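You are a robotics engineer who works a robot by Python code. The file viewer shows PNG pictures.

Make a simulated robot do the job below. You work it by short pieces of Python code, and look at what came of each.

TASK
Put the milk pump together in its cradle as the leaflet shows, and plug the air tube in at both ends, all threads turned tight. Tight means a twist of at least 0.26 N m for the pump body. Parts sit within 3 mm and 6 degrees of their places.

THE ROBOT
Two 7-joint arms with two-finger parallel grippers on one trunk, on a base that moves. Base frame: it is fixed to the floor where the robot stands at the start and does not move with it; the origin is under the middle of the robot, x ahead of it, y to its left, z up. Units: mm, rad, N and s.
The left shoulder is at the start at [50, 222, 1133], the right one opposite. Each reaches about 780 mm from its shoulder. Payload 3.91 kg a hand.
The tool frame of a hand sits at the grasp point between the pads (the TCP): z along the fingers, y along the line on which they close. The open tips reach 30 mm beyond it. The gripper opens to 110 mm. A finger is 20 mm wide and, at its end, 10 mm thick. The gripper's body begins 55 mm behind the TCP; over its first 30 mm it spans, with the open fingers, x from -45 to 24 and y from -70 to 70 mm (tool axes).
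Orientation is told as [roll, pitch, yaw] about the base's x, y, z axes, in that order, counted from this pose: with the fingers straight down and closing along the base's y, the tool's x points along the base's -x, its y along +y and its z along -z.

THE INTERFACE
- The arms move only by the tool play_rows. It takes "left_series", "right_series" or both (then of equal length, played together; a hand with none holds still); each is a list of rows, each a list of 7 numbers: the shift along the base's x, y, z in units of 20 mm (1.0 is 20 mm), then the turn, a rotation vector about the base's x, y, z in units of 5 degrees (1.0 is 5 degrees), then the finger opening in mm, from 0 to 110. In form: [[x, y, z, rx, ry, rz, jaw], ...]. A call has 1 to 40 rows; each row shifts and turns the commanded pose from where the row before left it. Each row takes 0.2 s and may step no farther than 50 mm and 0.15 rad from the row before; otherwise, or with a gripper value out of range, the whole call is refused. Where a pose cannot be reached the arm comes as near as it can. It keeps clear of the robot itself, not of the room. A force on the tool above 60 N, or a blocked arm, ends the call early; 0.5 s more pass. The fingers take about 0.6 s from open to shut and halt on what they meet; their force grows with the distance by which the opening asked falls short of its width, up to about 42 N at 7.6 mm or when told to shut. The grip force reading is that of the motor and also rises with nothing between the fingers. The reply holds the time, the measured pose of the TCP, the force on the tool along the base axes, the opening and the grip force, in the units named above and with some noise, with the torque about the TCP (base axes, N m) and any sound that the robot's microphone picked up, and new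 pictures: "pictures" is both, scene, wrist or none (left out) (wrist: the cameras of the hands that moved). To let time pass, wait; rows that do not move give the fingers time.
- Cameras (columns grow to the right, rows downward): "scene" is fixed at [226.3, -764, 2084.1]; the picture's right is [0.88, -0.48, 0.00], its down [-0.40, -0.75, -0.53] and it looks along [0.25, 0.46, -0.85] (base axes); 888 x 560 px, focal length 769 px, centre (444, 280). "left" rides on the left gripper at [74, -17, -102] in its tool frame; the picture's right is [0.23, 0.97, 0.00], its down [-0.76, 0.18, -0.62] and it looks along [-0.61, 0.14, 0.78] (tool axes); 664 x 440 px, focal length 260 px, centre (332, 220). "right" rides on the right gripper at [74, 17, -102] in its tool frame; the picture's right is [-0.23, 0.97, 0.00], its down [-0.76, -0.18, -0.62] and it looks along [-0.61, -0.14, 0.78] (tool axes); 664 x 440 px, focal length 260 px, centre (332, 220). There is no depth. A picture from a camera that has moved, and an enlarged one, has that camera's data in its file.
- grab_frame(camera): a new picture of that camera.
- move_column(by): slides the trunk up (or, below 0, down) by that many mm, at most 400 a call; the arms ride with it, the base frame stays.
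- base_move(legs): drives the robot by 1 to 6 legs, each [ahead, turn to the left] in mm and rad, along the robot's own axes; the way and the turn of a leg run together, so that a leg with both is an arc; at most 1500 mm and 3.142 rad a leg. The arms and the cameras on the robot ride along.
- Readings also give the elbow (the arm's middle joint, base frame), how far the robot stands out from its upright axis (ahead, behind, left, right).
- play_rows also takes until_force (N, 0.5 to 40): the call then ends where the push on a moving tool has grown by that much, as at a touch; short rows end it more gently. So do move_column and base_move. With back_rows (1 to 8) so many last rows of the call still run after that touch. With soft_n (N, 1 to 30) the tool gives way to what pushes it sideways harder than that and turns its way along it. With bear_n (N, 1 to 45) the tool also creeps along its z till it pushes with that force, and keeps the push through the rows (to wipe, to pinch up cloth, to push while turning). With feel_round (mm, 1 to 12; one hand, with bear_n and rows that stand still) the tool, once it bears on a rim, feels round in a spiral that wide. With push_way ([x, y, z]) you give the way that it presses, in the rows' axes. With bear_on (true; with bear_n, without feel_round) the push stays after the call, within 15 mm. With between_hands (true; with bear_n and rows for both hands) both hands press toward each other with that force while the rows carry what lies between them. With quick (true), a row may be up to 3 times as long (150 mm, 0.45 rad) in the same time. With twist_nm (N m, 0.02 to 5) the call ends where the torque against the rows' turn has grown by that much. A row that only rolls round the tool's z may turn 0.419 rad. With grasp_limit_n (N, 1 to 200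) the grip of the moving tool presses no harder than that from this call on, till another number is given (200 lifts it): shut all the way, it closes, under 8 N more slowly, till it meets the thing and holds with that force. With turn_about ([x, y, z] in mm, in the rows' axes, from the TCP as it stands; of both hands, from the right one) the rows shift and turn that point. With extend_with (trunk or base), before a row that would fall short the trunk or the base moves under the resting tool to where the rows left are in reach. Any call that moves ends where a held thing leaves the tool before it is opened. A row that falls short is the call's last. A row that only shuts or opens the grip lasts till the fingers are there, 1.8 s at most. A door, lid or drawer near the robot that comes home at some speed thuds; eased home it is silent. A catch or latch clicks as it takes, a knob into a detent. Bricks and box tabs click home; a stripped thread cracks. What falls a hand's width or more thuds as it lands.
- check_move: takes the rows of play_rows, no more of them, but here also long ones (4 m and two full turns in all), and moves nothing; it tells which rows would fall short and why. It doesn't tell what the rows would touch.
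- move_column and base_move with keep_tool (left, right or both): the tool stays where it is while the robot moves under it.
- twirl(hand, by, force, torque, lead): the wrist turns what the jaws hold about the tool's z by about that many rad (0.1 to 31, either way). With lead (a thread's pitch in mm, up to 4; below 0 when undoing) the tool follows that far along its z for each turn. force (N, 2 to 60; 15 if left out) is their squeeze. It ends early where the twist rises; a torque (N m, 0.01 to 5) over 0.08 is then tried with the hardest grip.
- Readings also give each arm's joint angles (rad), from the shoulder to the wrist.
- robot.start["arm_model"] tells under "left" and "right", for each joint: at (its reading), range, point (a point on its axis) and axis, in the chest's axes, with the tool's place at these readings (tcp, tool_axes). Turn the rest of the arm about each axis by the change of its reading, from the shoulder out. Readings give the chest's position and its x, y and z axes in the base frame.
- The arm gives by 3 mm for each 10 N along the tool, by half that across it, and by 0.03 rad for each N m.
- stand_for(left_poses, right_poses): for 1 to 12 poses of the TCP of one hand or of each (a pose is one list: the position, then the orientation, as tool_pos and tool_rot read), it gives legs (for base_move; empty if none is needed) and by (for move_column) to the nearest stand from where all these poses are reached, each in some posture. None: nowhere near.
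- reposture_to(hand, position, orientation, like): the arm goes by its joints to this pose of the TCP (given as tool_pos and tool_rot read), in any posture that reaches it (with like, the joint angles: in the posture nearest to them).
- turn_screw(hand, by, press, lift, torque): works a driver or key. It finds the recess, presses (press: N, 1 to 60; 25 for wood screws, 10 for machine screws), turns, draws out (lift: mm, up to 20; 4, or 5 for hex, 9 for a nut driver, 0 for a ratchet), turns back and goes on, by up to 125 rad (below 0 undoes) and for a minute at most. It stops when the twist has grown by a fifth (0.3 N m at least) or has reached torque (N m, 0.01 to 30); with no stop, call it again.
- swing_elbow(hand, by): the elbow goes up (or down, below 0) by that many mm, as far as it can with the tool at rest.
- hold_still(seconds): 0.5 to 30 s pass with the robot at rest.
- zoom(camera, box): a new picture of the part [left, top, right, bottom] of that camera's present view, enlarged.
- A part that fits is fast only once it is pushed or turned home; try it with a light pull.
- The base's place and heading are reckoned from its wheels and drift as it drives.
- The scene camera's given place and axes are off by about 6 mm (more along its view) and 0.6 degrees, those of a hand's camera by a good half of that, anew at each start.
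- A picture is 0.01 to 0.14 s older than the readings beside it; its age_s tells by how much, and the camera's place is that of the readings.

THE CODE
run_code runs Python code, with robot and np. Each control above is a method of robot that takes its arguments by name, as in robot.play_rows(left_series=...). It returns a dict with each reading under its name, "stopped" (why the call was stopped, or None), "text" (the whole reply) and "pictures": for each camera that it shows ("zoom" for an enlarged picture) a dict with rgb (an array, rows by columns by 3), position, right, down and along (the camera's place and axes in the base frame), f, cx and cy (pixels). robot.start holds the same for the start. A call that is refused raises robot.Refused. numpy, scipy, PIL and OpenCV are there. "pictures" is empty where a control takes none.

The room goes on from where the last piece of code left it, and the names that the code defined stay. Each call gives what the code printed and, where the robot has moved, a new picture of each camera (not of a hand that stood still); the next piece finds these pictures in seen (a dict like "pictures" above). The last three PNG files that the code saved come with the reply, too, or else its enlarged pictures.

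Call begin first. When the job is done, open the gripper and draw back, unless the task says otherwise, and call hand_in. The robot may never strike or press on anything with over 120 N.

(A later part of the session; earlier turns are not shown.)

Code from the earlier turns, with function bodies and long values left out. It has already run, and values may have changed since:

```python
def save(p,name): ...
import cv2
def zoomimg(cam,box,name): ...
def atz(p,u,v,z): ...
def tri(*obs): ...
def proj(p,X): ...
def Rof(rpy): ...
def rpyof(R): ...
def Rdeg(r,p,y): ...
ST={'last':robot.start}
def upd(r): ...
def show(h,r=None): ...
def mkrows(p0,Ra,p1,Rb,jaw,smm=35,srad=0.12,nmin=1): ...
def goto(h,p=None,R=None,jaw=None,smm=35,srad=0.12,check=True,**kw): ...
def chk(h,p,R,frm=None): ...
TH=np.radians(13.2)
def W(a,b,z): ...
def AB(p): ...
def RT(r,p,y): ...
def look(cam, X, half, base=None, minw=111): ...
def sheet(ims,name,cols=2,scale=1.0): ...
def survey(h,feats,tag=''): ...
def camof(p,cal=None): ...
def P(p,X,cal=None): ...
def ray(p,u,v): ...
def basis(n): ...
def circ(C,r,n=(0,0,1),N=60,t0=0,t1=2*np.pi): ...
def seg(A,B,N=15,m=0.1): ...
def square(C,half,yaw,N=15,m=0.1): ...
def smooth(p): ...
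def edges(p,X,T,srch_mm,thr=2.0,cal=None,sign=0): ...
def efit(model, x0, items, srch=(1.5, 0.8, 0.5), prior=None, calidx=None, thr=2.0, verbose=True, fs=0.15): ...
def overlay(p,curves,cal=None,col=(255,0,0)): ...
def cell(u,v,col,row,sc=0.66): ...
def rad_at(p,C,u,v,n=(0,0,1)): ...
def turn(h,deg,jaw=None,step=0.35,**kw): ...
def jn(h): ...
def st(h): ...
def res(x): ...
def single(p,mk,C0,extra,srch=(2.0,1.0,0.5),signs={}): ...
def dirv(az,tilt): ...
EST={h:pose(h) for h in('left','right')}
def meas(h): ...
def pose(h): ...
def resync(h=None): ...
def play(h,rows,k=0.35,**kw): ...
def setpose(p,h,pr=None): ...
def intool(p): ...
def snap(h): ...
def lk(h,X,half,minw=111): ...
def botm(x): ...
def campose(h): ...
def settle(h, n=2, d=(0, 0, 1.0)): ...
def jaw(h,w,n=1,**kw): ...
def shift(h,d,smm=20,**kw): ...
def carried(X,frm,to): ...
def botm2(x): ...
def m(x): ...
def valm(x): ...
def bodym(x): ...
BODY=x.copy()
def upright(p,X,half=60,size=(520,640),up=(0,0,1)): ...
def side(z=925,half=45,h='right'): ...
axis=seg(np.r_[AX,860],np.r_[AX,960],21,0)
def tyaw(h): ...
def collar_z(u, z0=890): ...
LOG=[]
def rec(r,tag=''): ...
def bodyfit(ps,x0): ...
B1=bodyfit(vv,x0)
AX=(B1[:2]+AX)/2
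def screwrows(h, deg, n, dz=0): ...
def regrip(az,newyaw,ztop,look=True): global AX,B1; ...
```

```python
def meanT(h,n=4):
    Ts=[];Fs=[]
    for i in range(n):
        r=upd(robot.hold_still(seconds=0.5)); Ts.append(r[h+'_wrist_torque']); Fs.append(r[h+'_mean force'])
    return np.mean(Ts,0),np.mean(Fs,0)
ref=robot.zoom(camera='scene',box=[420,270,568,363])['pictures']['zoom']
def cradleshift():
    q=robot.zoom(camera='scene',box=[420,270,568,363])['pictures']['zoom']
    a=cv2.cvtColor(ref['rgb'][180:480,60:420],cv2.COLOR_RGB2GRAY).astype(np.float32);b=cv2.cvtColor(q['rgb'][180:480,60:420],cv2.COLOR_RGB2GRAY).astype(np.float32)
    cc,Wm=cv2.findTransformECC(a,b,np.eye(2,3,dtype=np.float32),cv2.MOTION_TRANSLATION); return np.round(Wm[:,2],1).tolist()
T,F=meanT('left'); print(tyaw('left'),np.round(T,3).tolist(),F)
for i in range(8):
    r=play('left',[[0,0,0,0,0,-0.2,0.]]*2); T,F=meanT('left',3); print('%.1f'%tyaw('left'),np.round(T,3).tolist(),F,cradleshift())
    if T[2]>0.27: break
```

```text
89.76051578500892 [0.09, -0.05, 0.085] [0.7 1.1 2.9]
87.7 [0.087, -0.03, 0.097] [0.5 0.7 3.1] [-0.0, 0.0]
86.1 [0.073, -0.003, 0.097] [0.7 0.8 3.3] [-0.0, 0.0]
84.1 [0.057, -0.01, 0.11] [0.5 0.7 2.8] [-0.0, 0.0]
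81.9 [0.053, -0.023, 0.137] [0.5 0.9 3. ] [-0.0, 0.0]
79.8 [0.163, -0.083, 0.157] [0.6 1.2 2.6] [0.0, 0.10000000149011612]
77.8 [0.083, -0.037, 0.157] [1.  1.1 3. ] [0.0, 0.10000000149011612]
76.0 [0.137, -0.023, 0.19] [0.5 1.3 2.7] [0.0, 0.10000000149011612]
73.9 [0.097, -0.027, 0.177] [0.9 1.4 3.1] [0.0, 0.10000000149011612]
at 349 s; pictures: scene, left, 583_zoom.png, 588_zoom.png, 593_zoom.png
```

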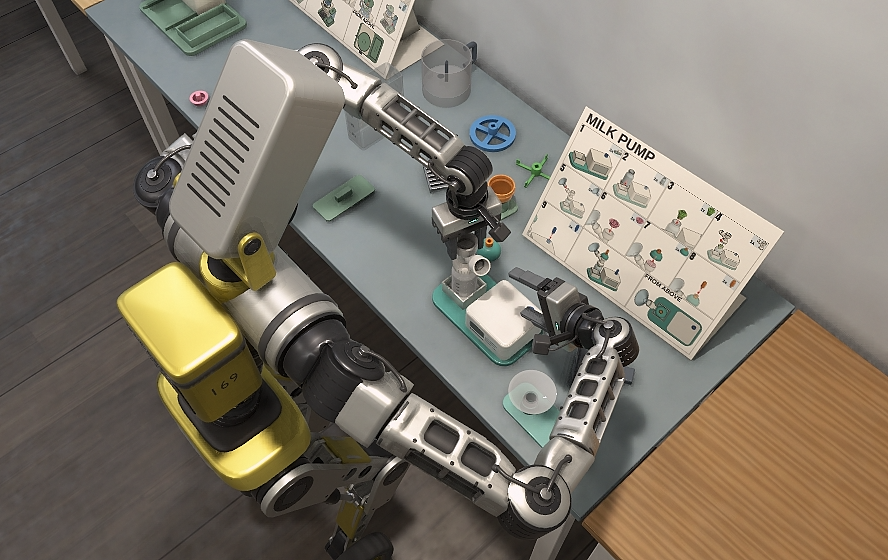

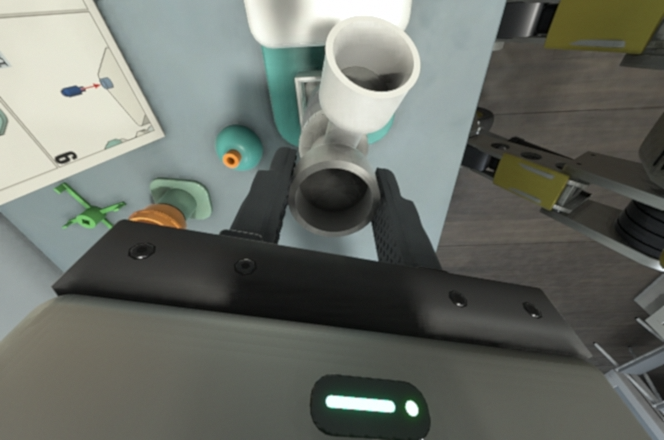

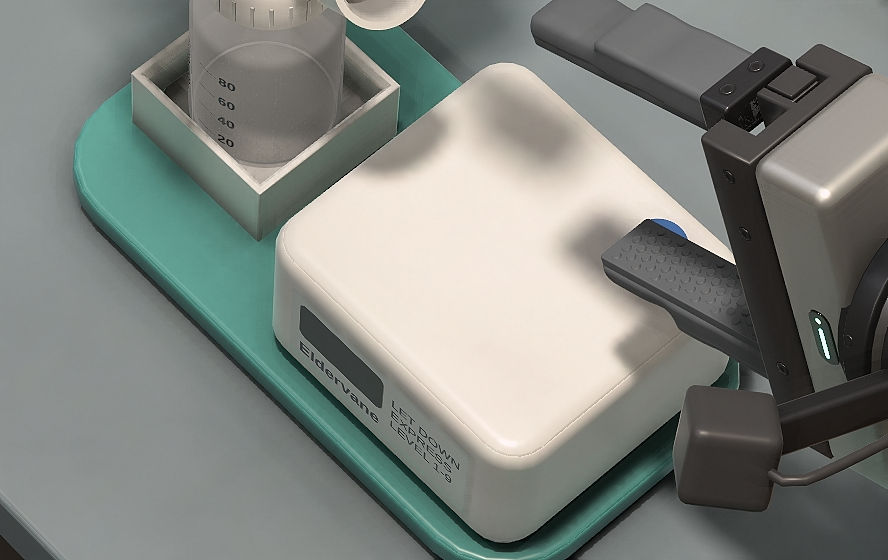

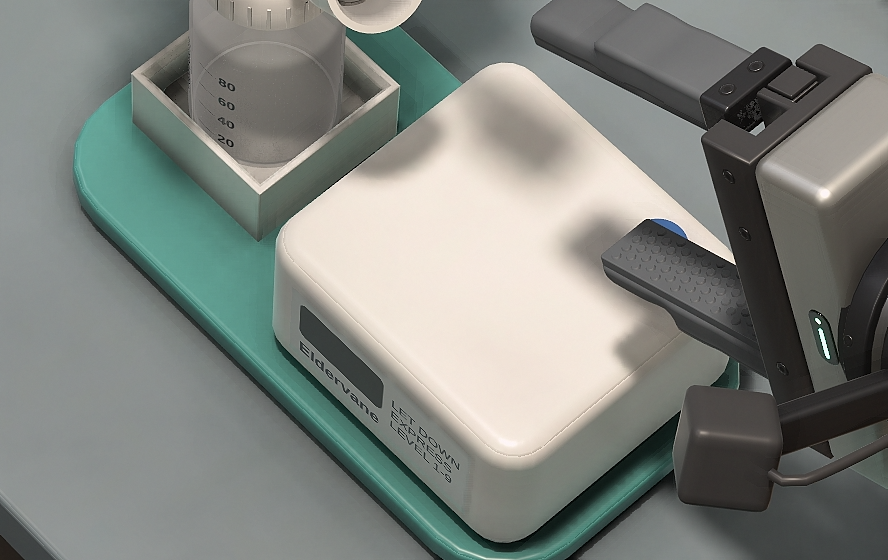

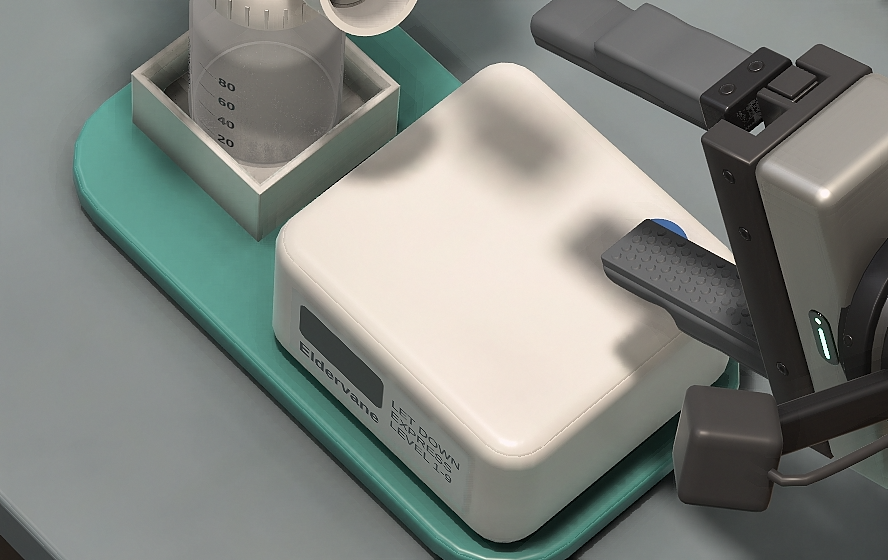

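```python
def bodyaz(h='left'):
    pp,R=meas(h); EST[h]=(pp,R)
    yw=tyaw(h)
    p=lk(h,pp+24*R[:,0],55)
    x0=np.r_[pp[:2],pp[2]-2,(TH+np.radians(yw+180))*100]
    def m(x): return bodym(np.r_[x,BODY[4:]])
    x=efit(m,x0,[(p,k,s_) for k,s_ in(('o',1),('i',-1),('so',1),('si',-1))],(2,1.5,1.2,0.8),fs=0.3,verbose=False); return np.degrees(x[3]/100-TH)%360
for i in range(8):
    r=play('left',[[0,0,0,0,0,-0.2,0.]]*3); T0=r['left_wrist_torque'][2]; T,F=meanT('left',4); print('%.1f'%tyaw('left'),'az %.1f'%bodyaz(),T0,np.round(T,3).tolist(),F,cradleshift())
    if T[2]>0.30: break
save(side(900),'z1.png')
```

```text
70.9 az 251.7 0.42 [0.082, -0.028, 0.21] [0.6 0.9 3.1] [0.10000000149011612, 0.20000000298023224]
68.0 az 248.9 0.5 [0.005, 0.002, 0.21] [0.3 0.5 3.3] [0.10000000149011612, 0.30000001192092896]
65.1 az 246.0 0.53 [0.01, 0.002, 0.278] [0.2 0.3 3.3] [0.20000000298023224, 0.4000000059604645]
61.9 az 242.7 0.58 [0.005, 0.003, 0.335] [0.3 0.4 3.1] [0.30000001192092896, 0.5]
at 360 s; pictures: scene, left, z1.png
```

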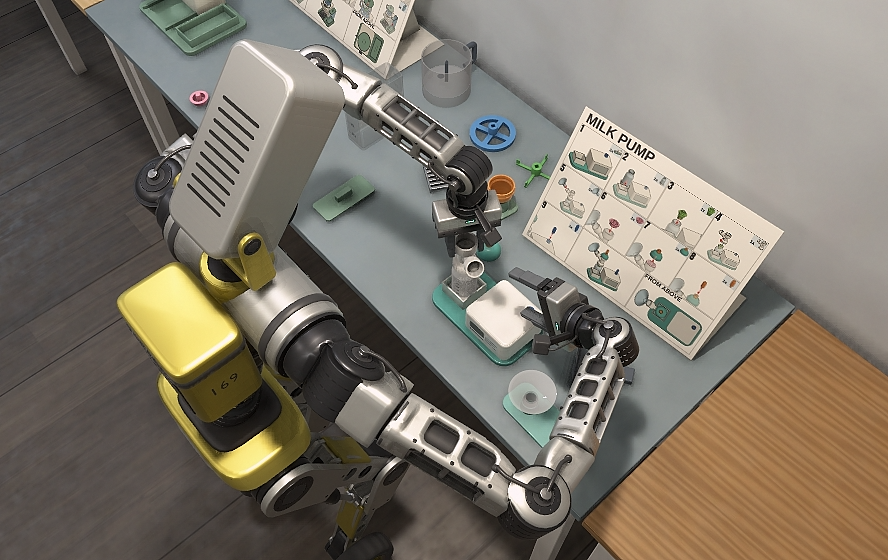

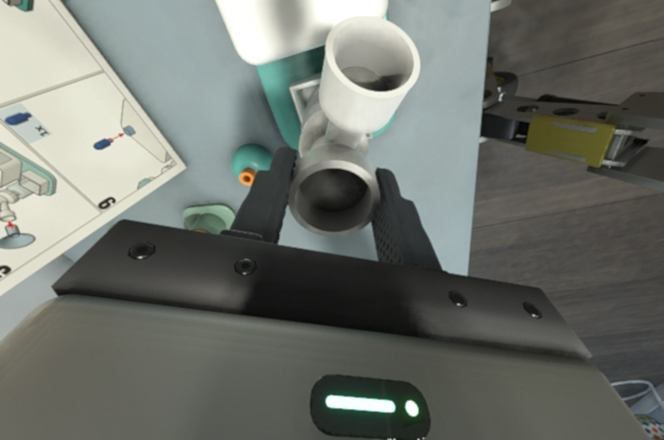

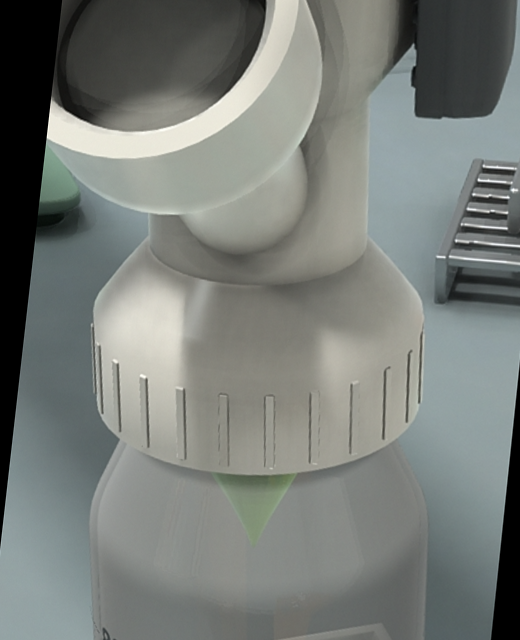

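```python
print([k for k in r.keys()])
r=play('left',[[0,0,0,0,0,0.4,0.]]*10); rec(r)
r=play('left',screwrows('left',20,6),bear_n=2); rec(r)
while (tyaw('left')%360)<280:
    d=min(30,285-tyaw('left')%360)
    r=play('left',screwrows('left',d,6),bear_n=2,twist_nm=0.3); rec(r)
    if r['stopped']: break
print(r['text']); save(LOG[-1],'z1.png')
```

```text
['stopped', 'text', 'clock', 'left_tool_pos', 'left_tool_rot', 'left_contact_force', 'left_wrist_torque', 'left_finger_gap', 'left_grasp_force', 'left_joint angles', 'left_elbow', 'right_tool_pos', 'right_tool_rot', 'right_contact_force', 'right_wrist_torque', 'right_finger_gap', 'right_grasp_force', 'right_joint angles', 'right_elbow', "left joints allow a turn about the tool's z of", 'trunk travel left (down, up)', 'robot x, y, heading', 'stands out', 'chest position', 'chest axes', 'pictures']
 yaw 80.7 ab [ 599.2 -222.1  965.6] collar 888.20 F [0.8, 1.3, 3.8] T [0.01, -0.01, -0.35] j7 -0.379 None
 yaw 101.4 ab [ 599.3 -222.   965.7] collar 888.40 F [0.4, -0.5, -0.1] T [0.01, -0.03, -0.1] j7 -0.024 None
 yaw 131.5 ab [ 599.3 -222.   965.9] collar 888.65 F [-0.4, 0.6, 2.9] T [0.07, 0.0, -0.03] j7 0.483 None
 yaw 161.7 ab [ 599.3 -222.4  966.2] collar 888.80 F [-1.1, 0.8, 2.6] T [0.07, 0.11, -0.01] j7 0.991 None
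 yaw -168.4 ab [ 598.5 -222.6  965.9] collar 889.00 F [-1.3, 1.0, 2.3] T [0.07, 0.06, -0.02] j7 1.487 None
 yaw -138.4 ab [ 598.5 -222.8  966.1] collar 889.30 F [-0.3, 2.3, 2.6] T [0.1, 0.1, -0.02] j7 1.977 None
 yaw -108.1 ab [ 598.6 -222.2  966.3] collar 889.85 F [-0.4, -0.8, 3.1] T [-0.04, 0.07, -0.07] j7 2.463 None
 yaw -78.1 ab [ 597.7 -223.   967.8] collar 889.90 F [-0.3, 0.0, 3.6] T [-0.19, 0.09, -0.03] j7 2.932 None
clock: 373.8
left_tool_pos: [632.8, -80.6, 967.8]
left_tool_rot: [0.001, 0.0, -1.133]
left_contact_force: [-0.3, 0.0, 3.6]
left_wrist_torque: [-0.19, 0.09, -0.03]
left_finger_gap: 43.1
left_grasp_force: 41.9
left_joint angles: [2.159, -0.169, -2.229, 1.417, -0.764, 1.056, 2.932]
left_elbow: [467.0, 117.4, 1285.5]
right_tool_pos: [671.0, -236.8, 964.3]
right_tool_rot: [1.133, 0.004, 0.228]
right_contact_force: [0.5, -0.3, 0.8]
right_wrist_torque: [-0.01, -0.01, 0.02]
right_finger_gap: 80.1
right_grasp_force: 0.1
right_joint angles: [0.801, 1.225, -0.906, 1.688, -0.7, 1.203, -3.005]
right_elbow: [464.7, -555.1, 1062.7]
left joints allow a turn about the tool's z of: [6.109, -0.175]
trunk travel left (down, up): [-376.0, 106.0]
robot x, y, heading: [208.6, -103.0, 0.229]
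stands out: [475.0, 293.0, 293.0, 562.0]
chest position: [213.2, -104.6, 1134.6]
chest axes: [[0.9732, 0.2298, 0.0002], [-0.2298, 0.9732, 0.0001], [-0.0002, -0.0001, 1.0]]
at 374 s; pictures: scene, left, z1.png
```

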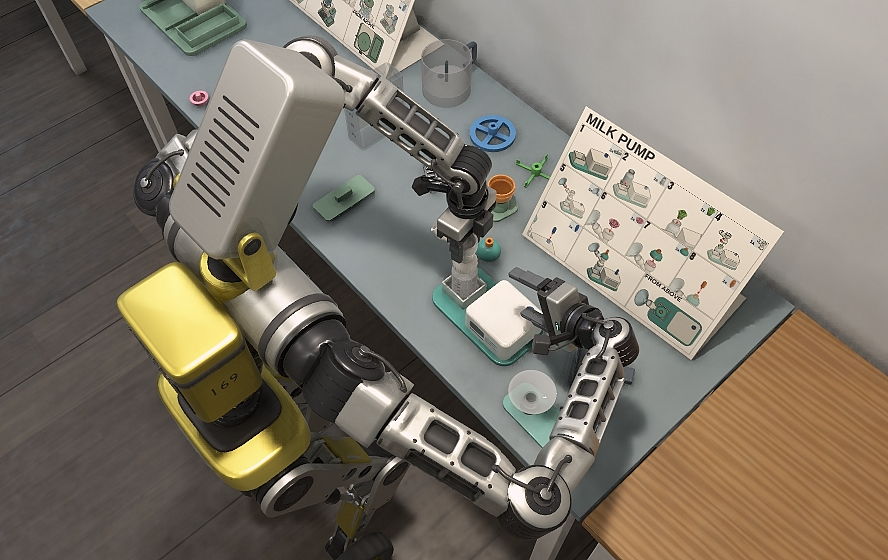

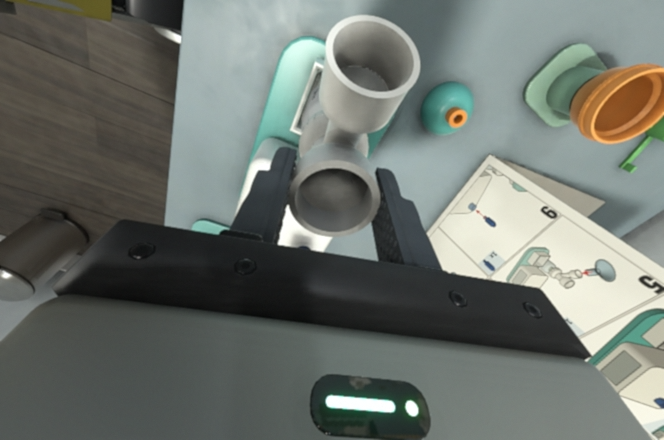

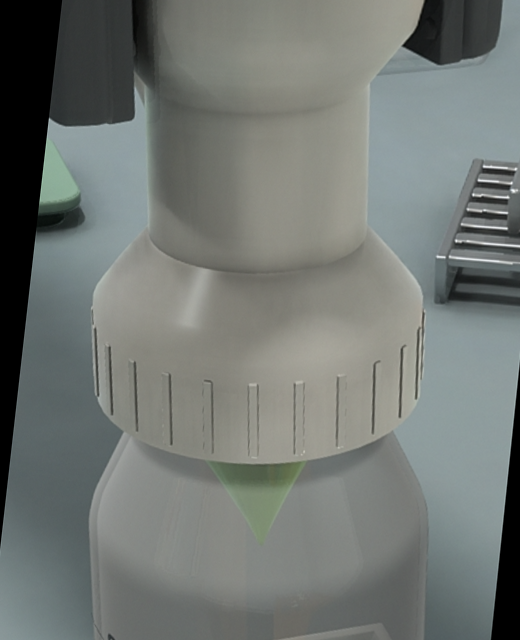

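```python
def uyaw():
    y=tyaw('left'); g=103+np.degrees(jn('left')[6]); return y+360*round((g-y)/360)
def regrip(az,newyaw,ztop):
    global AX,B1
    jaw('left',62,3); resync('left')
    y0=uyaw(); 
    goto('left',np.r_[AX,ztop+66],None,smm=12)
    x0=np.r_[AX,ztop,(TH+np.radians(az))*100]; vv=[]
    for yw in np.linspace(y0,newyaw,3):
        goto('left',np.r_[AX,ztop+66],RT(0,0,yw),jaw=100,srad=0.14); settle('left',2); vv.append(lk('left',x0[:3]+24*dirv(x0[3]/100,np.pi/2),55))
    B1=bodyfit(vv,x0); AX=(B1[:2]+AX)/2
    sheet([overlay(p,bodym(B1).values()) for p in vv],'z2.png',3,0.66)
    a=np.degrees(B1[3]/100-TH); yw=newyaw+((a-newyaw+90)%180-90)
    goto('left',np.r_[AX,ztop+34],RT(0,0,yw),jaw=62); settle('left',2)
    goto('left',np.r_[AX,B1[2]+2],RT(0,0,yw),smm=6,until_force=4)
    jaw('left',49,2); jaw('left',0,6,grasp_limit_n=42); st('left')
def turnto(yw,step=30,bear=2,tw=0.3):
    while abs(yw-uyaw())>1.5:
        d=float(np.clip(yw-uyaw(),-step,step))
        r=play('left',screwrows('left',d,6),bear_n=bear,twist_nm=tw); rec(r)
        if r['stopped'] or abs(r['left_wrist_torque'][2])>tw: return False
    return True
regrip(102,102,965.8)
ok=turnto(280)
if ok:
    regrip(280,100,967.3)
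    ok=turnto(255)
save(LOG[-1],'z1.png')
```

```text
efit n/med mm [(31, 0.46), (50, 0.49), (29, 0.41), (41, 0.5), (34, 0.46), (60, 0.21), (54, 0.2), (53, 0.24), (24, 0.49), (59, 0.34), (29, 0.38), (33, 0.4)]
body [ 598.8 -222.3  966.2] az 101.95049435026613
left ab [ 599.1 -222.1  968.7] rpyT [ -0.    0.  101.9] F [0.2, -0.5, 0.1] T [0.0, 0.01, 0.02] gap 43.1 gf 41.8 j [1.84, -0.01, -1.82, 1.42, -1.26, 1.38, 0.0] elb [ 518.7   52.5 1207.9] stop None
 yaw 131.9 ab [ 599.6 -221.8  969.5] collar 890.35 F [0.3, -0.1, 3.0] T [0.0, 0.04, -0.05] j7 0.513 None
 yaw 162.4 ab [ 599.6 -221.8  969.7] collar 890.55 F [0.5, -1.3, 2.6] T [0.05, -0.02, -0.03] j7 1.03 None
 yaw -167.7 ab [ 599.2 -222.7  968.7] collar 890.95 F [0.1, -0.1, 0.5] T [0.01, -0.05, -0.02] j7 1.534 None
 yaw -137.8 ab [ 599.2 -222.8  969. ] collar 891.00 F [0.2, 0.3, 2.7] T [-0.04, 0.04, -0.08] j7 2.033 None
 yaw -107.8 ab [ 598.9 -221.8  970.3] collar 891.40 F [1.1, -0.6, 2.6] T [-0.02, -0.08, -0.06] j7 2.531 None
 yaw -80.2 ab [ 598.9 -221.9  970.5] collar 891.65 F [-0.1, 0.3, 2.3] T [-0.02, 0.02, -0.03] j7 2.974 None
efit n/med mm [(31, 0.17), (60, 0.17), (34, 0.4), (34, 0.28), (31, 0.18), (60, 0.12), (24, 0.42), (48, 0.32), (7, 0.38), (48, 0.51), (19, 0.37), (45, 0.38)]
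body [ 599.1 -223.1  968.2] az 280.2757110061523
left ab [ 599.1 -222.1  970.5] rpyT [  0.1   0.1 100.3] F [-0.1, -0.1, -1.0] T [0.02, 0.0, 0.0] gap 43.0 gf 41.9 j [1.79, 0.01, -1.74, 1.42, -1.32, 1.43, -0.02] elb [ 522.2   57.2 1195.1] stop None
 yaw 130.4 ab [ 597.6 -221.2  971.5] collar 892.10 F [-0.3, -0.8, 2.5] T [0.03, -0.01, -0.05] j7 0.501 None
 yaw 160.2 ab [ 597.1 -221.4  971.7] collar 892.35 F [-0.3, -1.1, 3.7] T [-0.03, 0.03, -0.02] j7 1.018 None
 yaw -169.9 ab [ 597.7 -222.1  971.2] collar 893.05 F [-0.8, -1.8, 0.8] T [-0.2, 0.13, -0.05] j7 1.529 None
 yaw -139.9 ab [ 600.3 -223.3  972.4] collar 892.85 F [0.6, -0.1, 2.0] T [-0.1, -0.16, -0.04] j7 2.035 None
 yaw -109.6 ab [ 599.8 -223.2  972.5] collar 893.00 F [-0.5, -0.6, 2.9] T [0.02, -0.04, -0.04] j7 2.545 None
 yaw -105.4 ab [ 599.3 -223.   971.2] collar 893.15 F [0.0, 0.2, 1.7] T [0.06, -0.04, -0.07] j7 2.618 None
at 431 s; pictures: scene, left, z2.png, z1.png
```

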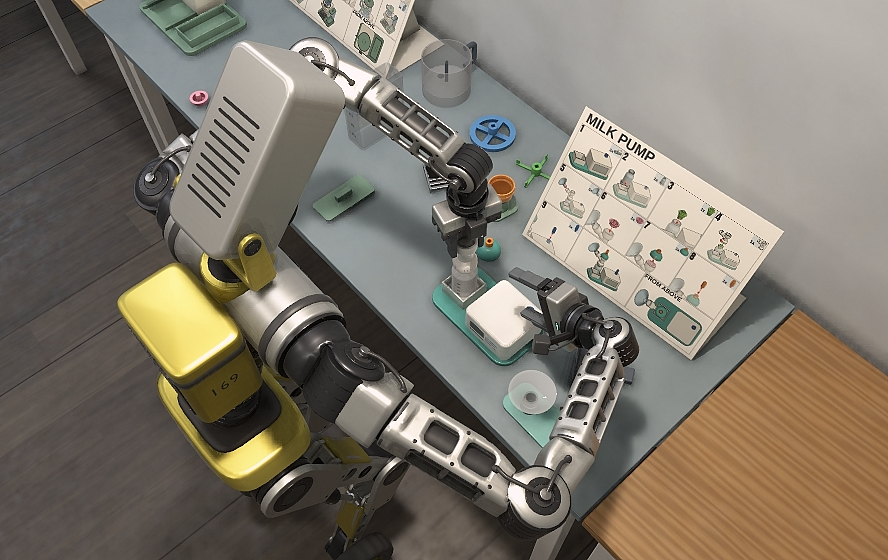

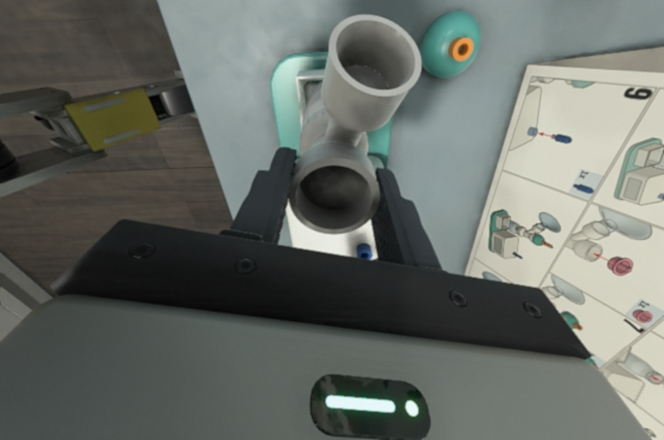

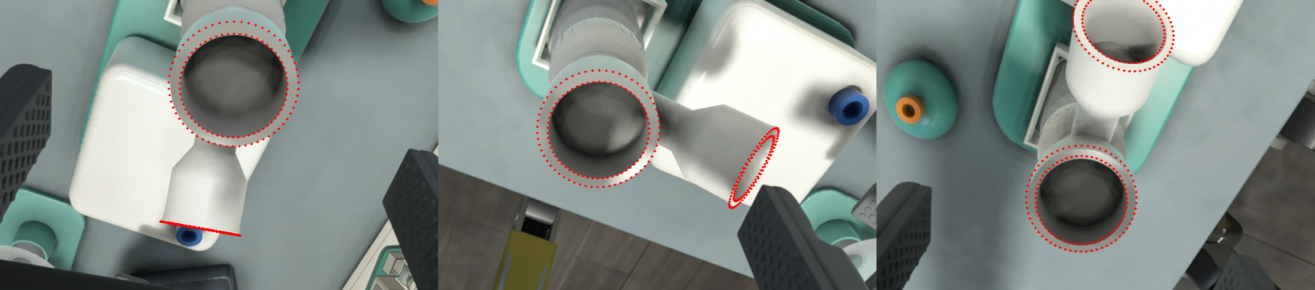

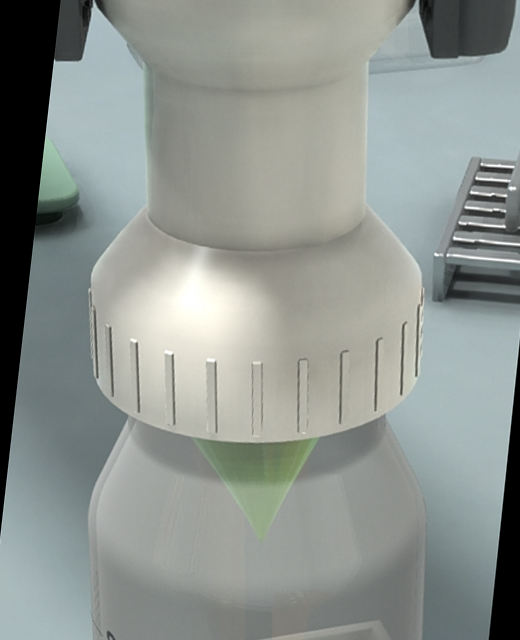

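```python
ok=turnto(282,step=14)
ua=side(885,55)
resync('left')
shift('left',[0,0,5],smm=1); st('left')
ub=side(885,55)
sheet([ua,ub],'z1.png')
```

```text
yaw -91.5 ab [ 599.4 -222.9  971.4] collar 893.50 F [1.0, 0.7, 1.7] T [0.01, -0.02, -0.05] j7 2.848 None
 yaw -77.4 ab [ 599.9 -222.7  971.4] collar 893.55 F [0.2, -0.7, 3.4] T [0.01, -0.04, 0.01] j7 3.03 None
left ab [ 599.3 -222.2  976.1] rpyT [  0.   -0.1 -77.4] F [0.1, 0.2, 0.6] T [-0.01, 0.02, 0.03] gap 43.0 gf 41.9 j [2.09, -0.1, -2.1, 1.42, -0.91, 1.15, 3.02] elb [ 495.7   27.9 1269. ] stop None
at 435 s; pictures: scene, left, z1.png
```

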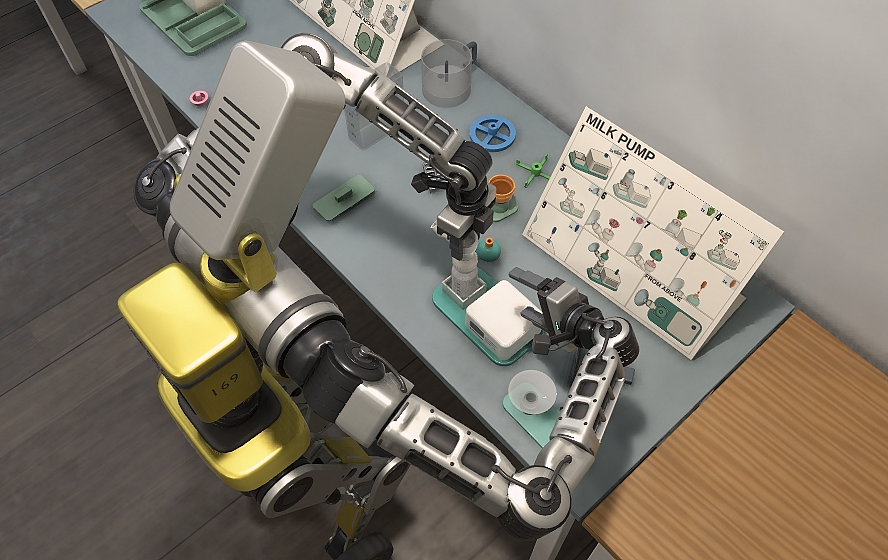

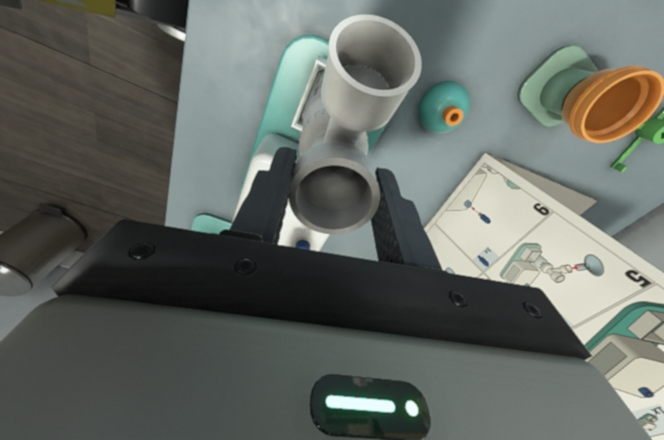

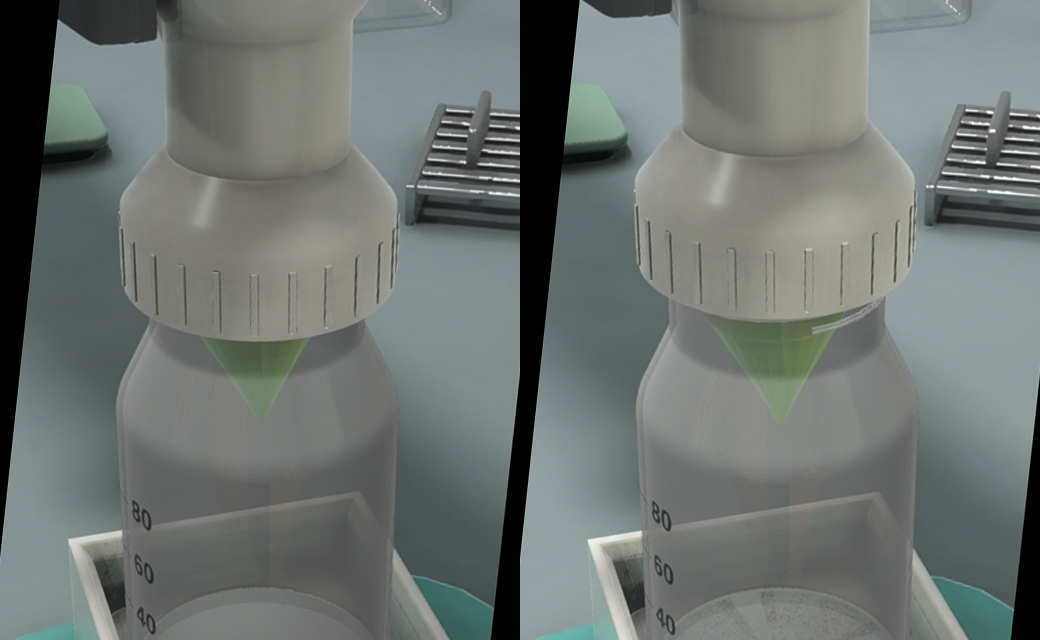

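```python
shift('left',[0,0,22],smm=4)
goto('left',np.r_[AX,999],RT(0,0,200),srad=0.14); goto('left',np.r_[AX,999],RT(0,0,113),srad=0.14); settle('left',3)
pe=pose('left'); print(bodyaz(),tyaw('left')); EST['left']=pe
goto('left',np.r_[AX,997],RT(0,0,113)); st('left')
ua=side(905,50)
r=shift('left',[0,0,-30],smm=1.2,until_force=2.5); st('left'); print(bodyaz(),tyaw('left'))
ub=side(905,50); rec(r)
sheet([overlay(ua,[axis]),overlay(ub,[axis])],'z1.png')
```

```text
292.87683499687415 113.1944896058596
left ab [ 599.4 -222.5  996.8] rpyT [  0.    0.1 112.9] F [0.3, 0.1, -0.8] T [0.01, 0.04, 0.03] gap 43.0 gf 41.4 j [1.85, 0.01, -1.73, 1.41, -1.27, 1.46, 0.18] elb [ 519.8   54.3 1212.8] stop None
STOPPED: stopped in row 24 (left hand): the force on the tool changed by as much as was asked; the commanded pose now lies on the row's line, as far along as the tool got
left ab [ 598.9 -221.6  972.9] rpyT [ -0.1   0.2 112.7] F [-0.8, 0.8, -0.1] T [0.01, 0.04, 0.01] gap 43.0 gf 42.0 j [1.82, 0.0, -1.78, 1.42, -1.29, 1.4, 0.19] elb [ 524.9   55.7 1198.6] stop stopped in row 24 (left hand): the force on the tool changed by as much as was asked; the commanded pose now lies on the row's line, as far along as the tool got
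292.6185269227838 112.73612336975494
 yaw 112.7 ab [ 598.9 -221.6  972.9] collar 893.30 F [-0.8, 0.8, -0.1] T [0.01, 0.04, 0.01] j7 0.192 stopped in row 24 (left hand): the force on the tool changed by as much as was asked; the commanded pose now lies on the row's line, as far along as the tool got
at 449 s; pictures: scene, left, z1.png
```

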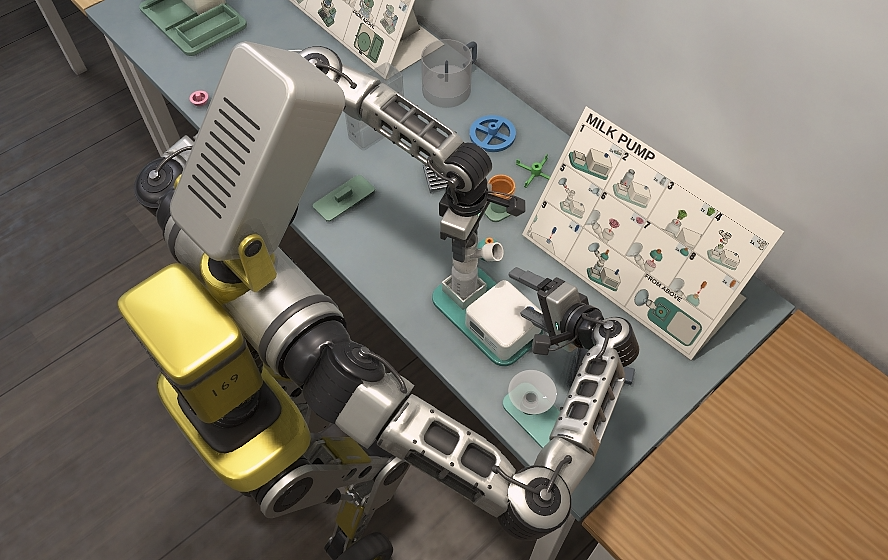

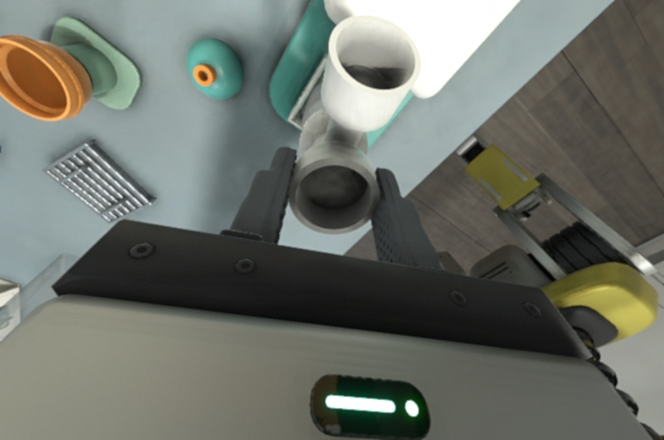

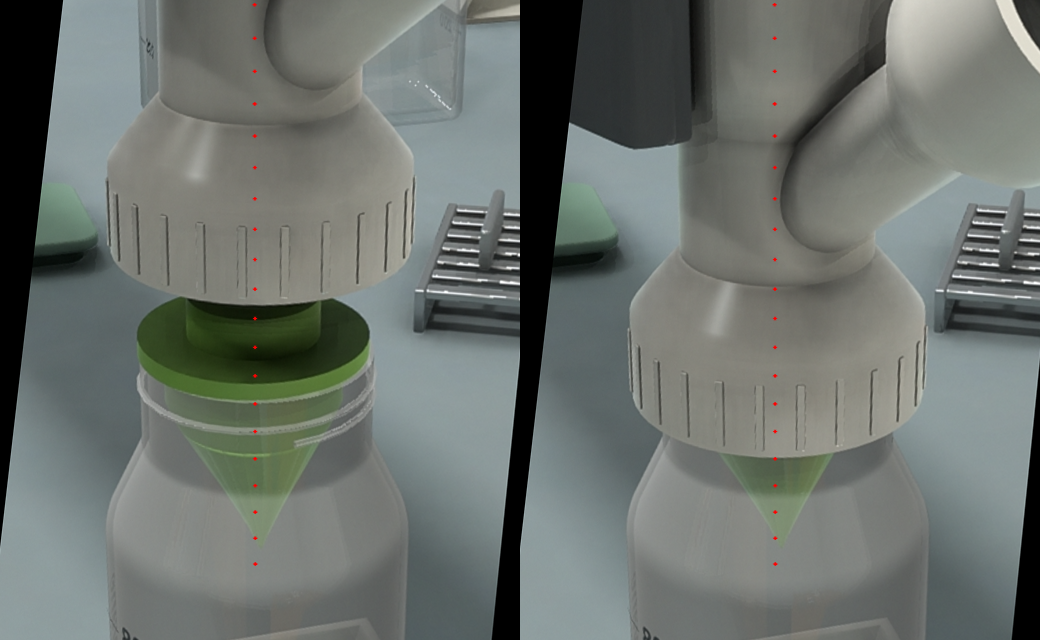

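```python
r=play('left',[[0,0,0,0,0,-1.0,0.]]*6,bear_n=4,twist_nm=0.15); rec(r)
ok=turnto(-60,bear=3,tw=0.15)
if ok:
    regrip(120,120,967.2); ok=turnto(-60,bear=3,tw=0.15)
if ok:
    regrip(300,120,965.7); ok=turnto(-35,bear=3,tw=0.15)
print(bodyaz()); save(LOG[-1],'z1.png')
```

```text
yaw 82.8 ab [ 599.1 -222.   972.8] collar 892.80 F [0.4, 1.2, 4.5] T [-0.01, -0.02, 0.01] j7 -0.321 None
 yaw 52.6 ab [ 599.  -222.   972.5] collar 892.55 F [0.9, 0.5, 2.8] T [-0.02, 0.0, 0.04] j7 -0.841 None
 yaw 22.6 ab [ 597.9 -221.9  971.1] collar 892.35 F [1.0, 0.1, 3.2] T [-0.01, -0.01, 0.04] j7 -1.361 None
 yaw -7.1 ab [ 597.8 -222.1  970.8] collar 892.20 F [0.0, -1.4, 2.7] T [-0.02, 0.02, 0.05] j7 -1.874 None
 yaw -37.4 ab [ 597.6 -222.3  970.6] collar 892.00 F [-0.5, -0.3, 2.1] T [-0.12, 0.1, 0.09] j7 -2.398 None
 yaw -59.7 ab [ 598.9 -222.4  971.3] collar 891.95 F [-0.9, 0.8, 2.7] T [0.02, 0.02, 0.04] j7 -2.791 None
efit n/med mm [(12, 0.2), (49, 0.64), (28, 0.57), (36, 0.18), (60, 0.22), (60, 0.07), (51, 0.17), (60, 0.14), (18, 0.23), (60, 0.34), (29, 0.06), (29, 0.07)]
body [ 599.3 -222.1  966.8] az 120.11031411068726
left ab [ 599.2 -222.3  969.2] rpyT [ -0.1  -0.  120. ] F [0.7, 0.3, 0.4] T [-0.02, 0.02, 0.02] gap 43.3 gf 41.9 j [1.86, -0.01, -1.84, 1.42, -1.24, 1.36, 0.3] elb [ 520.    48.2 1214.7] stop None
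 yaw 90.0 ab [ 599.3 -222.3  969.6] collar 891.30 F [-0.8, 0.3, 2.7] T [0.01, 0.02, 0.01] j7 -0.202 None
 yaw 60.1 ab [ 599.3 -221.4  968.7] collar 891.15 F [-0.1, 0.0, 2.5] T [0.01, 0.0, 0.04] j7 -0.716 None
 yaw 29.8 ab [ 599.3 -221.5  968.4] collar 890.90 F [-0.1, -0.3, 2.8] T [0.03, 0.0, 0.04] j7 -1.237 None
 yaw -0.1 ab [ 599.  -222.2  969.4] collar 890.55 F [-0.2, -0.3, 2.8] T [-0.07, -0.17, 0.08] j7 -1.759 None
 yaw -30.2 ab [ 599.  -222.4  969.2] collar 890.30 F [1.3, 0.3, 2.6] T [-0.08, -0.16, 0.08] j7 -2.279 None
 yaw -59.8 ab [ 598.6 -222.1  968.9] collar 890.05 F [-0.6, 1.2, 2.7] T [0.02, 0.03, 0.05] j7 -2.793 None
efit n/med mm [(30, 0.38), (60, 0.1), (35, 0.36), (29, 0.16), (60, 0.18), (60, 0.21), (33, 0.15), (49, 0.21), (14, 0.33), (53, 0.46), (12, 0.38), (42, 0.47)]
body [ 599.6 -222.5  965.7] az 299.6680654947291
left ab [ 599.8 -222.8  968. ] rpyT [  0.1   0.  119.7] F [0.2, -0.1, -1.4] T [-0.01, -0.01, 0.02] gap 42.9 gf 41.5 j [1.9, -0.03, -1.88, 1.41, -1.18, 1.33, 0.28] elb [ 516.1   45.3 1223.3] stop None
 yaw 89.9 ab [ 599.1 -224.9  967.3] collar 890.00 F [0.7, 0.0, 2.9] T [0.06, 0.0, 0.03] j7 -0.22 None
 yaw 59.5 ab [ 599.2 -224.7  967.2] collar 889.90 F [-0.9, -1.9, 3.8] T [0.04, 0.14, 0.08] j7 -0.742 None
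 yaw 29.9 ab [ 598.3 -223.3  966.6] collar 889.30 F [-2.5, -0.3, 4.4] T [-0.03, 0.26, 0.02] j7 -1.246 None
 yaw -0.3 ab [ 597.7 -222.1  966.2] collar 888.95 F [-2.4, 0.7, 3.2] T [0.09, 0.2, 0.08] j7 -1.763 None
 yaw -30.3 ab [ 597.1 -222.2  966. ] collar 888.30 F [-1.1, 2.4, 2.2] T [0.16, 0.2, 0.05] j7 -2.278 None
 yaw -34.9 ab [ 597.5 -222.   965.9] collar 888.30 F [-1.8, 0.8, 3.3] T [0.05, 0.21, 0.06] j7 -2.36 None
146.16236998065864
at 516 s; pictures: scene, left, z2.png, z1.png
```

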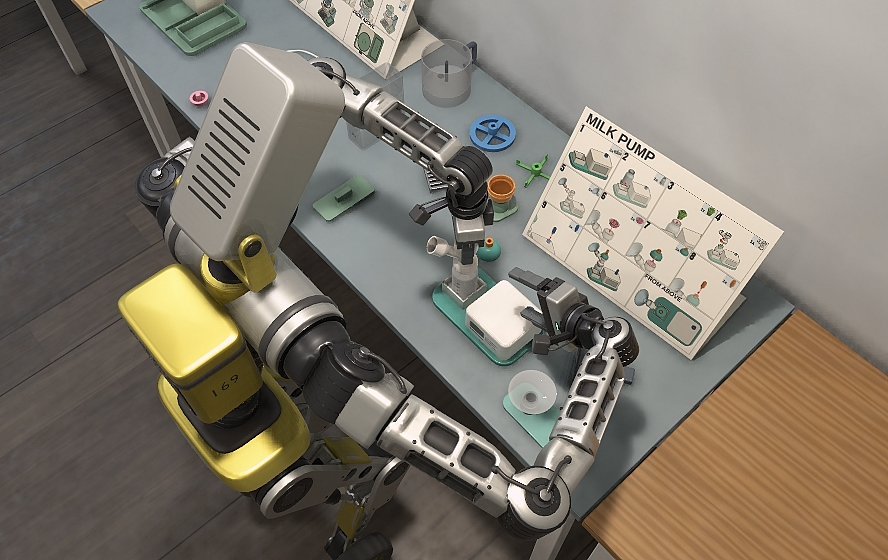

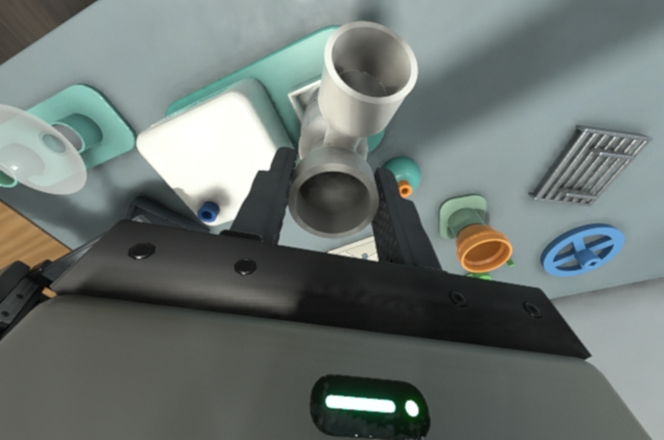

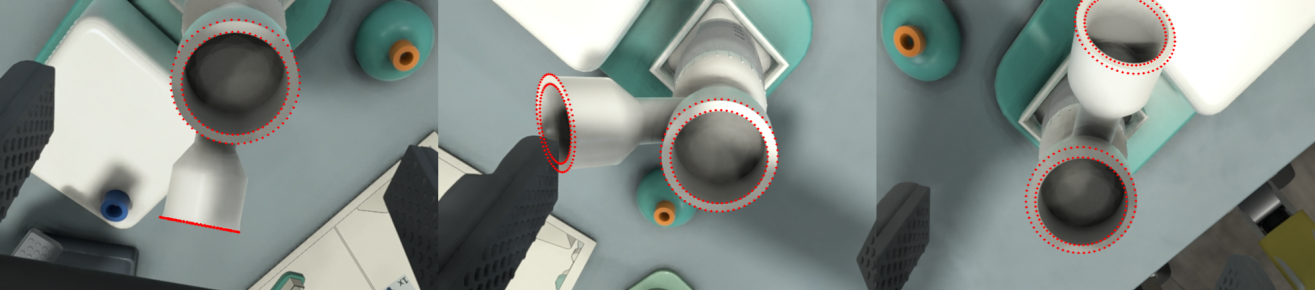

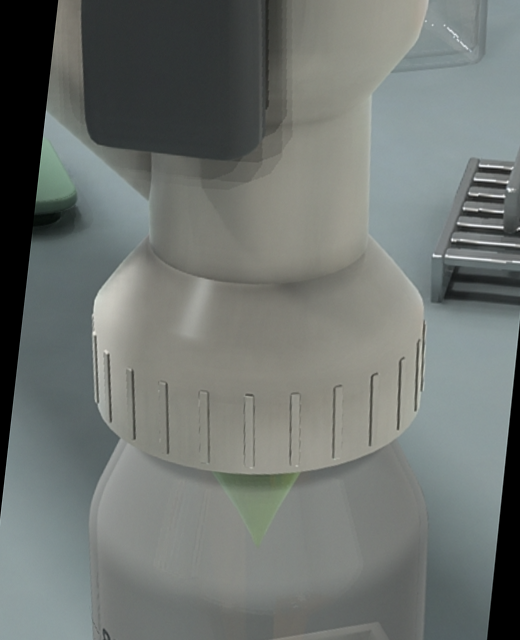

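```python
regrip(145,145,964.3)
ok=turnto(125,step=10,bear=3,tw=0.15)
while ok and uyaw()>90.3:
    d=min(3,uyaw()-89.5)
    r=play('left',[[0,0,0,0,0,-d/15,0.]]*3); T0=r['left_wrist_torque']; print('%.1f'%uyaw(),T0,r['left_contact_force'],[l for l in r['text'].split('\n') if ':' not in l])
    if T0[2]>0.55: break
save(side(900),'z1.png'); print(cradleshift())
```

```text
efit n/med mm [(27, 0.28), (60, 0.52), (26, 0.41), (39, 0.24), (55, 0.17), (60, 0.13), (50, 0.21), (53, 0.15), (34, 0.11), (60, 0.16), (33, 0.03), (29, 0.02)]
body [ 598.8 -222.1  963.4] az 146.09071210154872
left ab [ 599.  -222.3  964.9] rpyT [  0.1  -0.  146.1] F [0.5, -0.1, -0.9] T [-0.01, -0.02, 0.02] gap 43.3 gf 42.5 j [1.96, -0.05, -1.96, 1.42, -1.1, 1.26, 0.72] elb [ 508.9   40.5 1235.2] stop None
 yaw 136.3 ab [ 598.9 -222.   963.8] collar 888.80 F [-1.3, -0.7, 3.2] T [-0.06, 0.06, 0.04] j7 0.552 None
 yaw 126.4 ab [ 598.8 -222.2  963.7] collar 888.65 F [-0.4, -0.2, 2.0] T [-0.02, 0.03, 0.08] j7 0.387 None
123.3 [-0.14, 0.1, 0.06] [-0.4, -0.7, 1.8] []
120.8 [-0.04, 0.1, 0.1] [-0.7, -1.2, 4.6] []
117.7 [-0.24, 0.11, 0.11] [0.5, 0.4, 3.8] []
114.6 [-0.06, 0.05, 0.15] [0.0, -0.4, 2.8] []
111.7 [0.03, 0.04, 0.13] [-0.4, 0.0, 2.9] []
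108.9 [0.02, -0.07, 0.24] [-0.5, 0.4, 2.9] []
106.2 [0.04, 0.2, 0.28] [-0.9, 0.1, 3.3] []
103.2 [-0.04, 0.04, 0.28] [-1.5, -0.4, 1.2] []
100.4 [-0.02, -0.02, 0.34] [-0.2, -0.8, 3.6] []
97.0 [-0.03, 0.03, 0.37] [-0.2, -0.5, 2.4] []
94.1 [0.08, 0.15, 0.43] [0.1, 0.5, 2.6] []
91.6 [0.03, 0.02, 0.49] [-2.2, -0.3, 3.6] []
89.4 [0.07, 0.2, 0.52] [0.1, -1.2, 3.1] []
[-0.10000000149011612, 0.0]
at 548 s; pictures: scene, left, z2.png, z1.png
```

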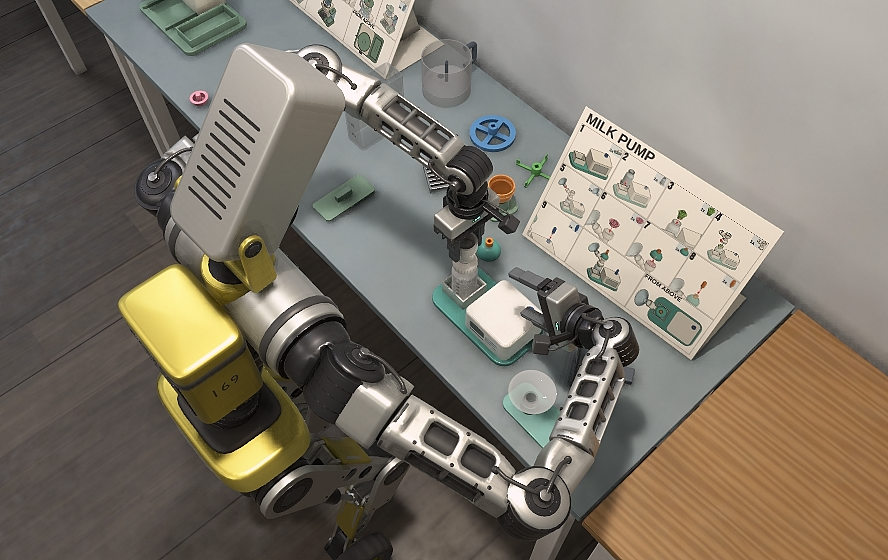

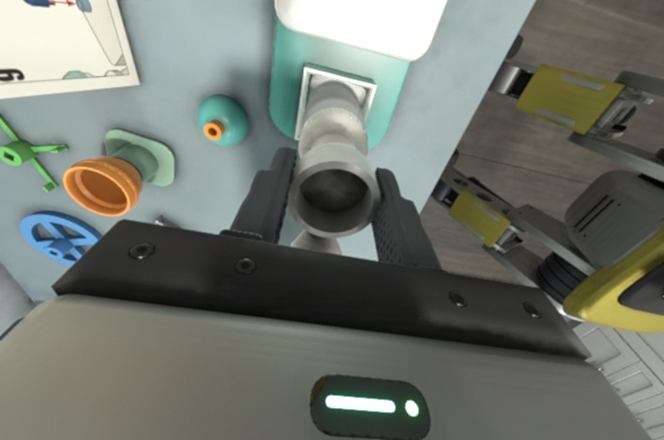

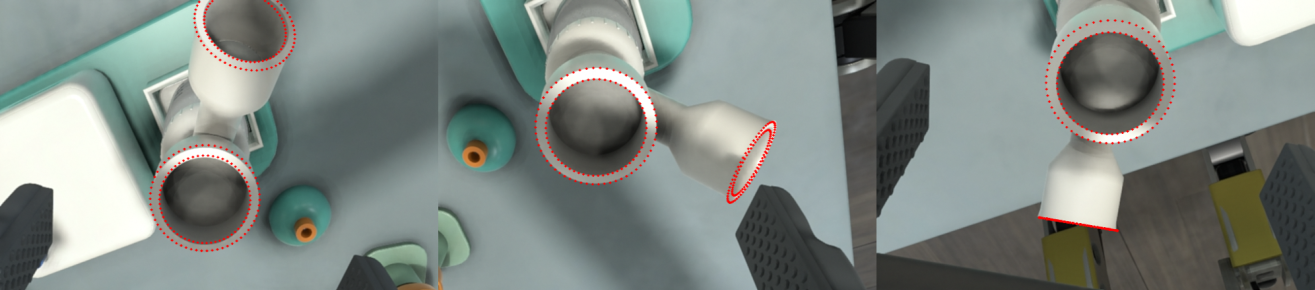

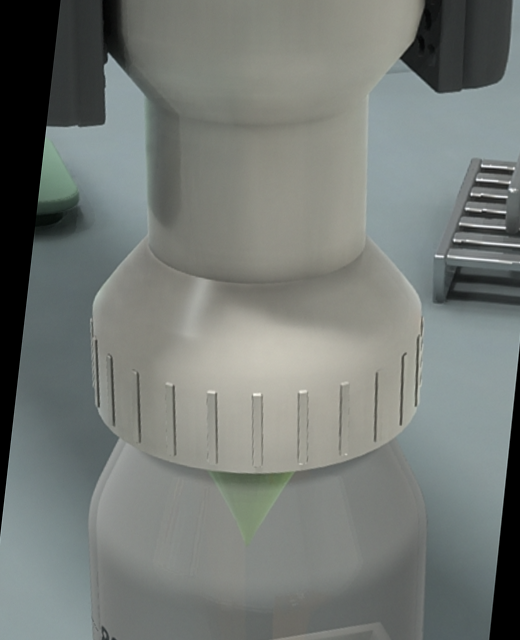

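```python
upd(robot.hold_still(seconds=1.5))
jaw('left',62,3); resync('left'); goto('left',np.r_[AX,1030],None,smm=12)
x0=np.r_[AX,963.5,(TH+np.radians(90))*100]; K0=x0[:3]+W(0,60.7,2); vv=[]
for (da,db,z,rr) in [(0,20,1030,(0,0,90)),(0,30,1030,(0,0,180)),(0,30,1030,(0,0,90)),(0,30,1030,(0,0,0)),(0,40,1030,(0,0,-55)),(0,110,1020,(-45,0,0))]:
    goto('left',np.r_[AX,z]+W(da,db,0),RT(*rr),jaw=100,srad=0.14); settle('left',2); vv.append(lk('left',x0[:3]+W(0,30,0),55))
st('left')
its=[(p,k,s_) for p in vv for k,s_ in(('o',1),('i',-1),('so',1),('si',-1))]
x=efit(bodym,np.r_[x0,BODY[4:]],its,(2,1.5,1.2,0.8),fs=0.3); print(AB(x[:3]),np.degrees(x[3]/100-TH),x[4:6],np.degrees(x[6]/100)); B2=x.copy()
sheet([overlay(p,bodym(x).values()) for p in vv],'z1.png',3,0.66); VS=vv
```

```text
left ab [ 598.7 -112.4 1019.9] rpyT [-45.   -0.   -0.2] F [-0.1, 0.3, 0.3] T [0.02, 0.02, 0.0] gap 100.0 gf 0.1 j [1.48, 0.79, -1.38, 1.91, -1.21, 1.01, -2.12] elb [ 457.   269.3 1116.9] stop None
efit n/med mm [(24, 0.4), (36, 0.37), (55, 0.3), (53, 0.33), (39, 0.21), (58, 0.16), (56, 0.25), (60, 0.47), (45, 0.23), (52, 0.12), (60, 0.3), (60, 0.39), (40, 0.3), (60, 0.31), (51, 0.42), (58, 0.5), (51, 0.18), (56, 0.09), (53, 0.15), (60, 0.56), (60, 0.11), (60, 0.16), (33, 0.23), (60, 0.46)]
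[ 599.7 -222.8  964.1] 88.44624157993442 [61.9  0.5] 51.20876837646583
at 573 s; pictures: scene, left, z1.png
```

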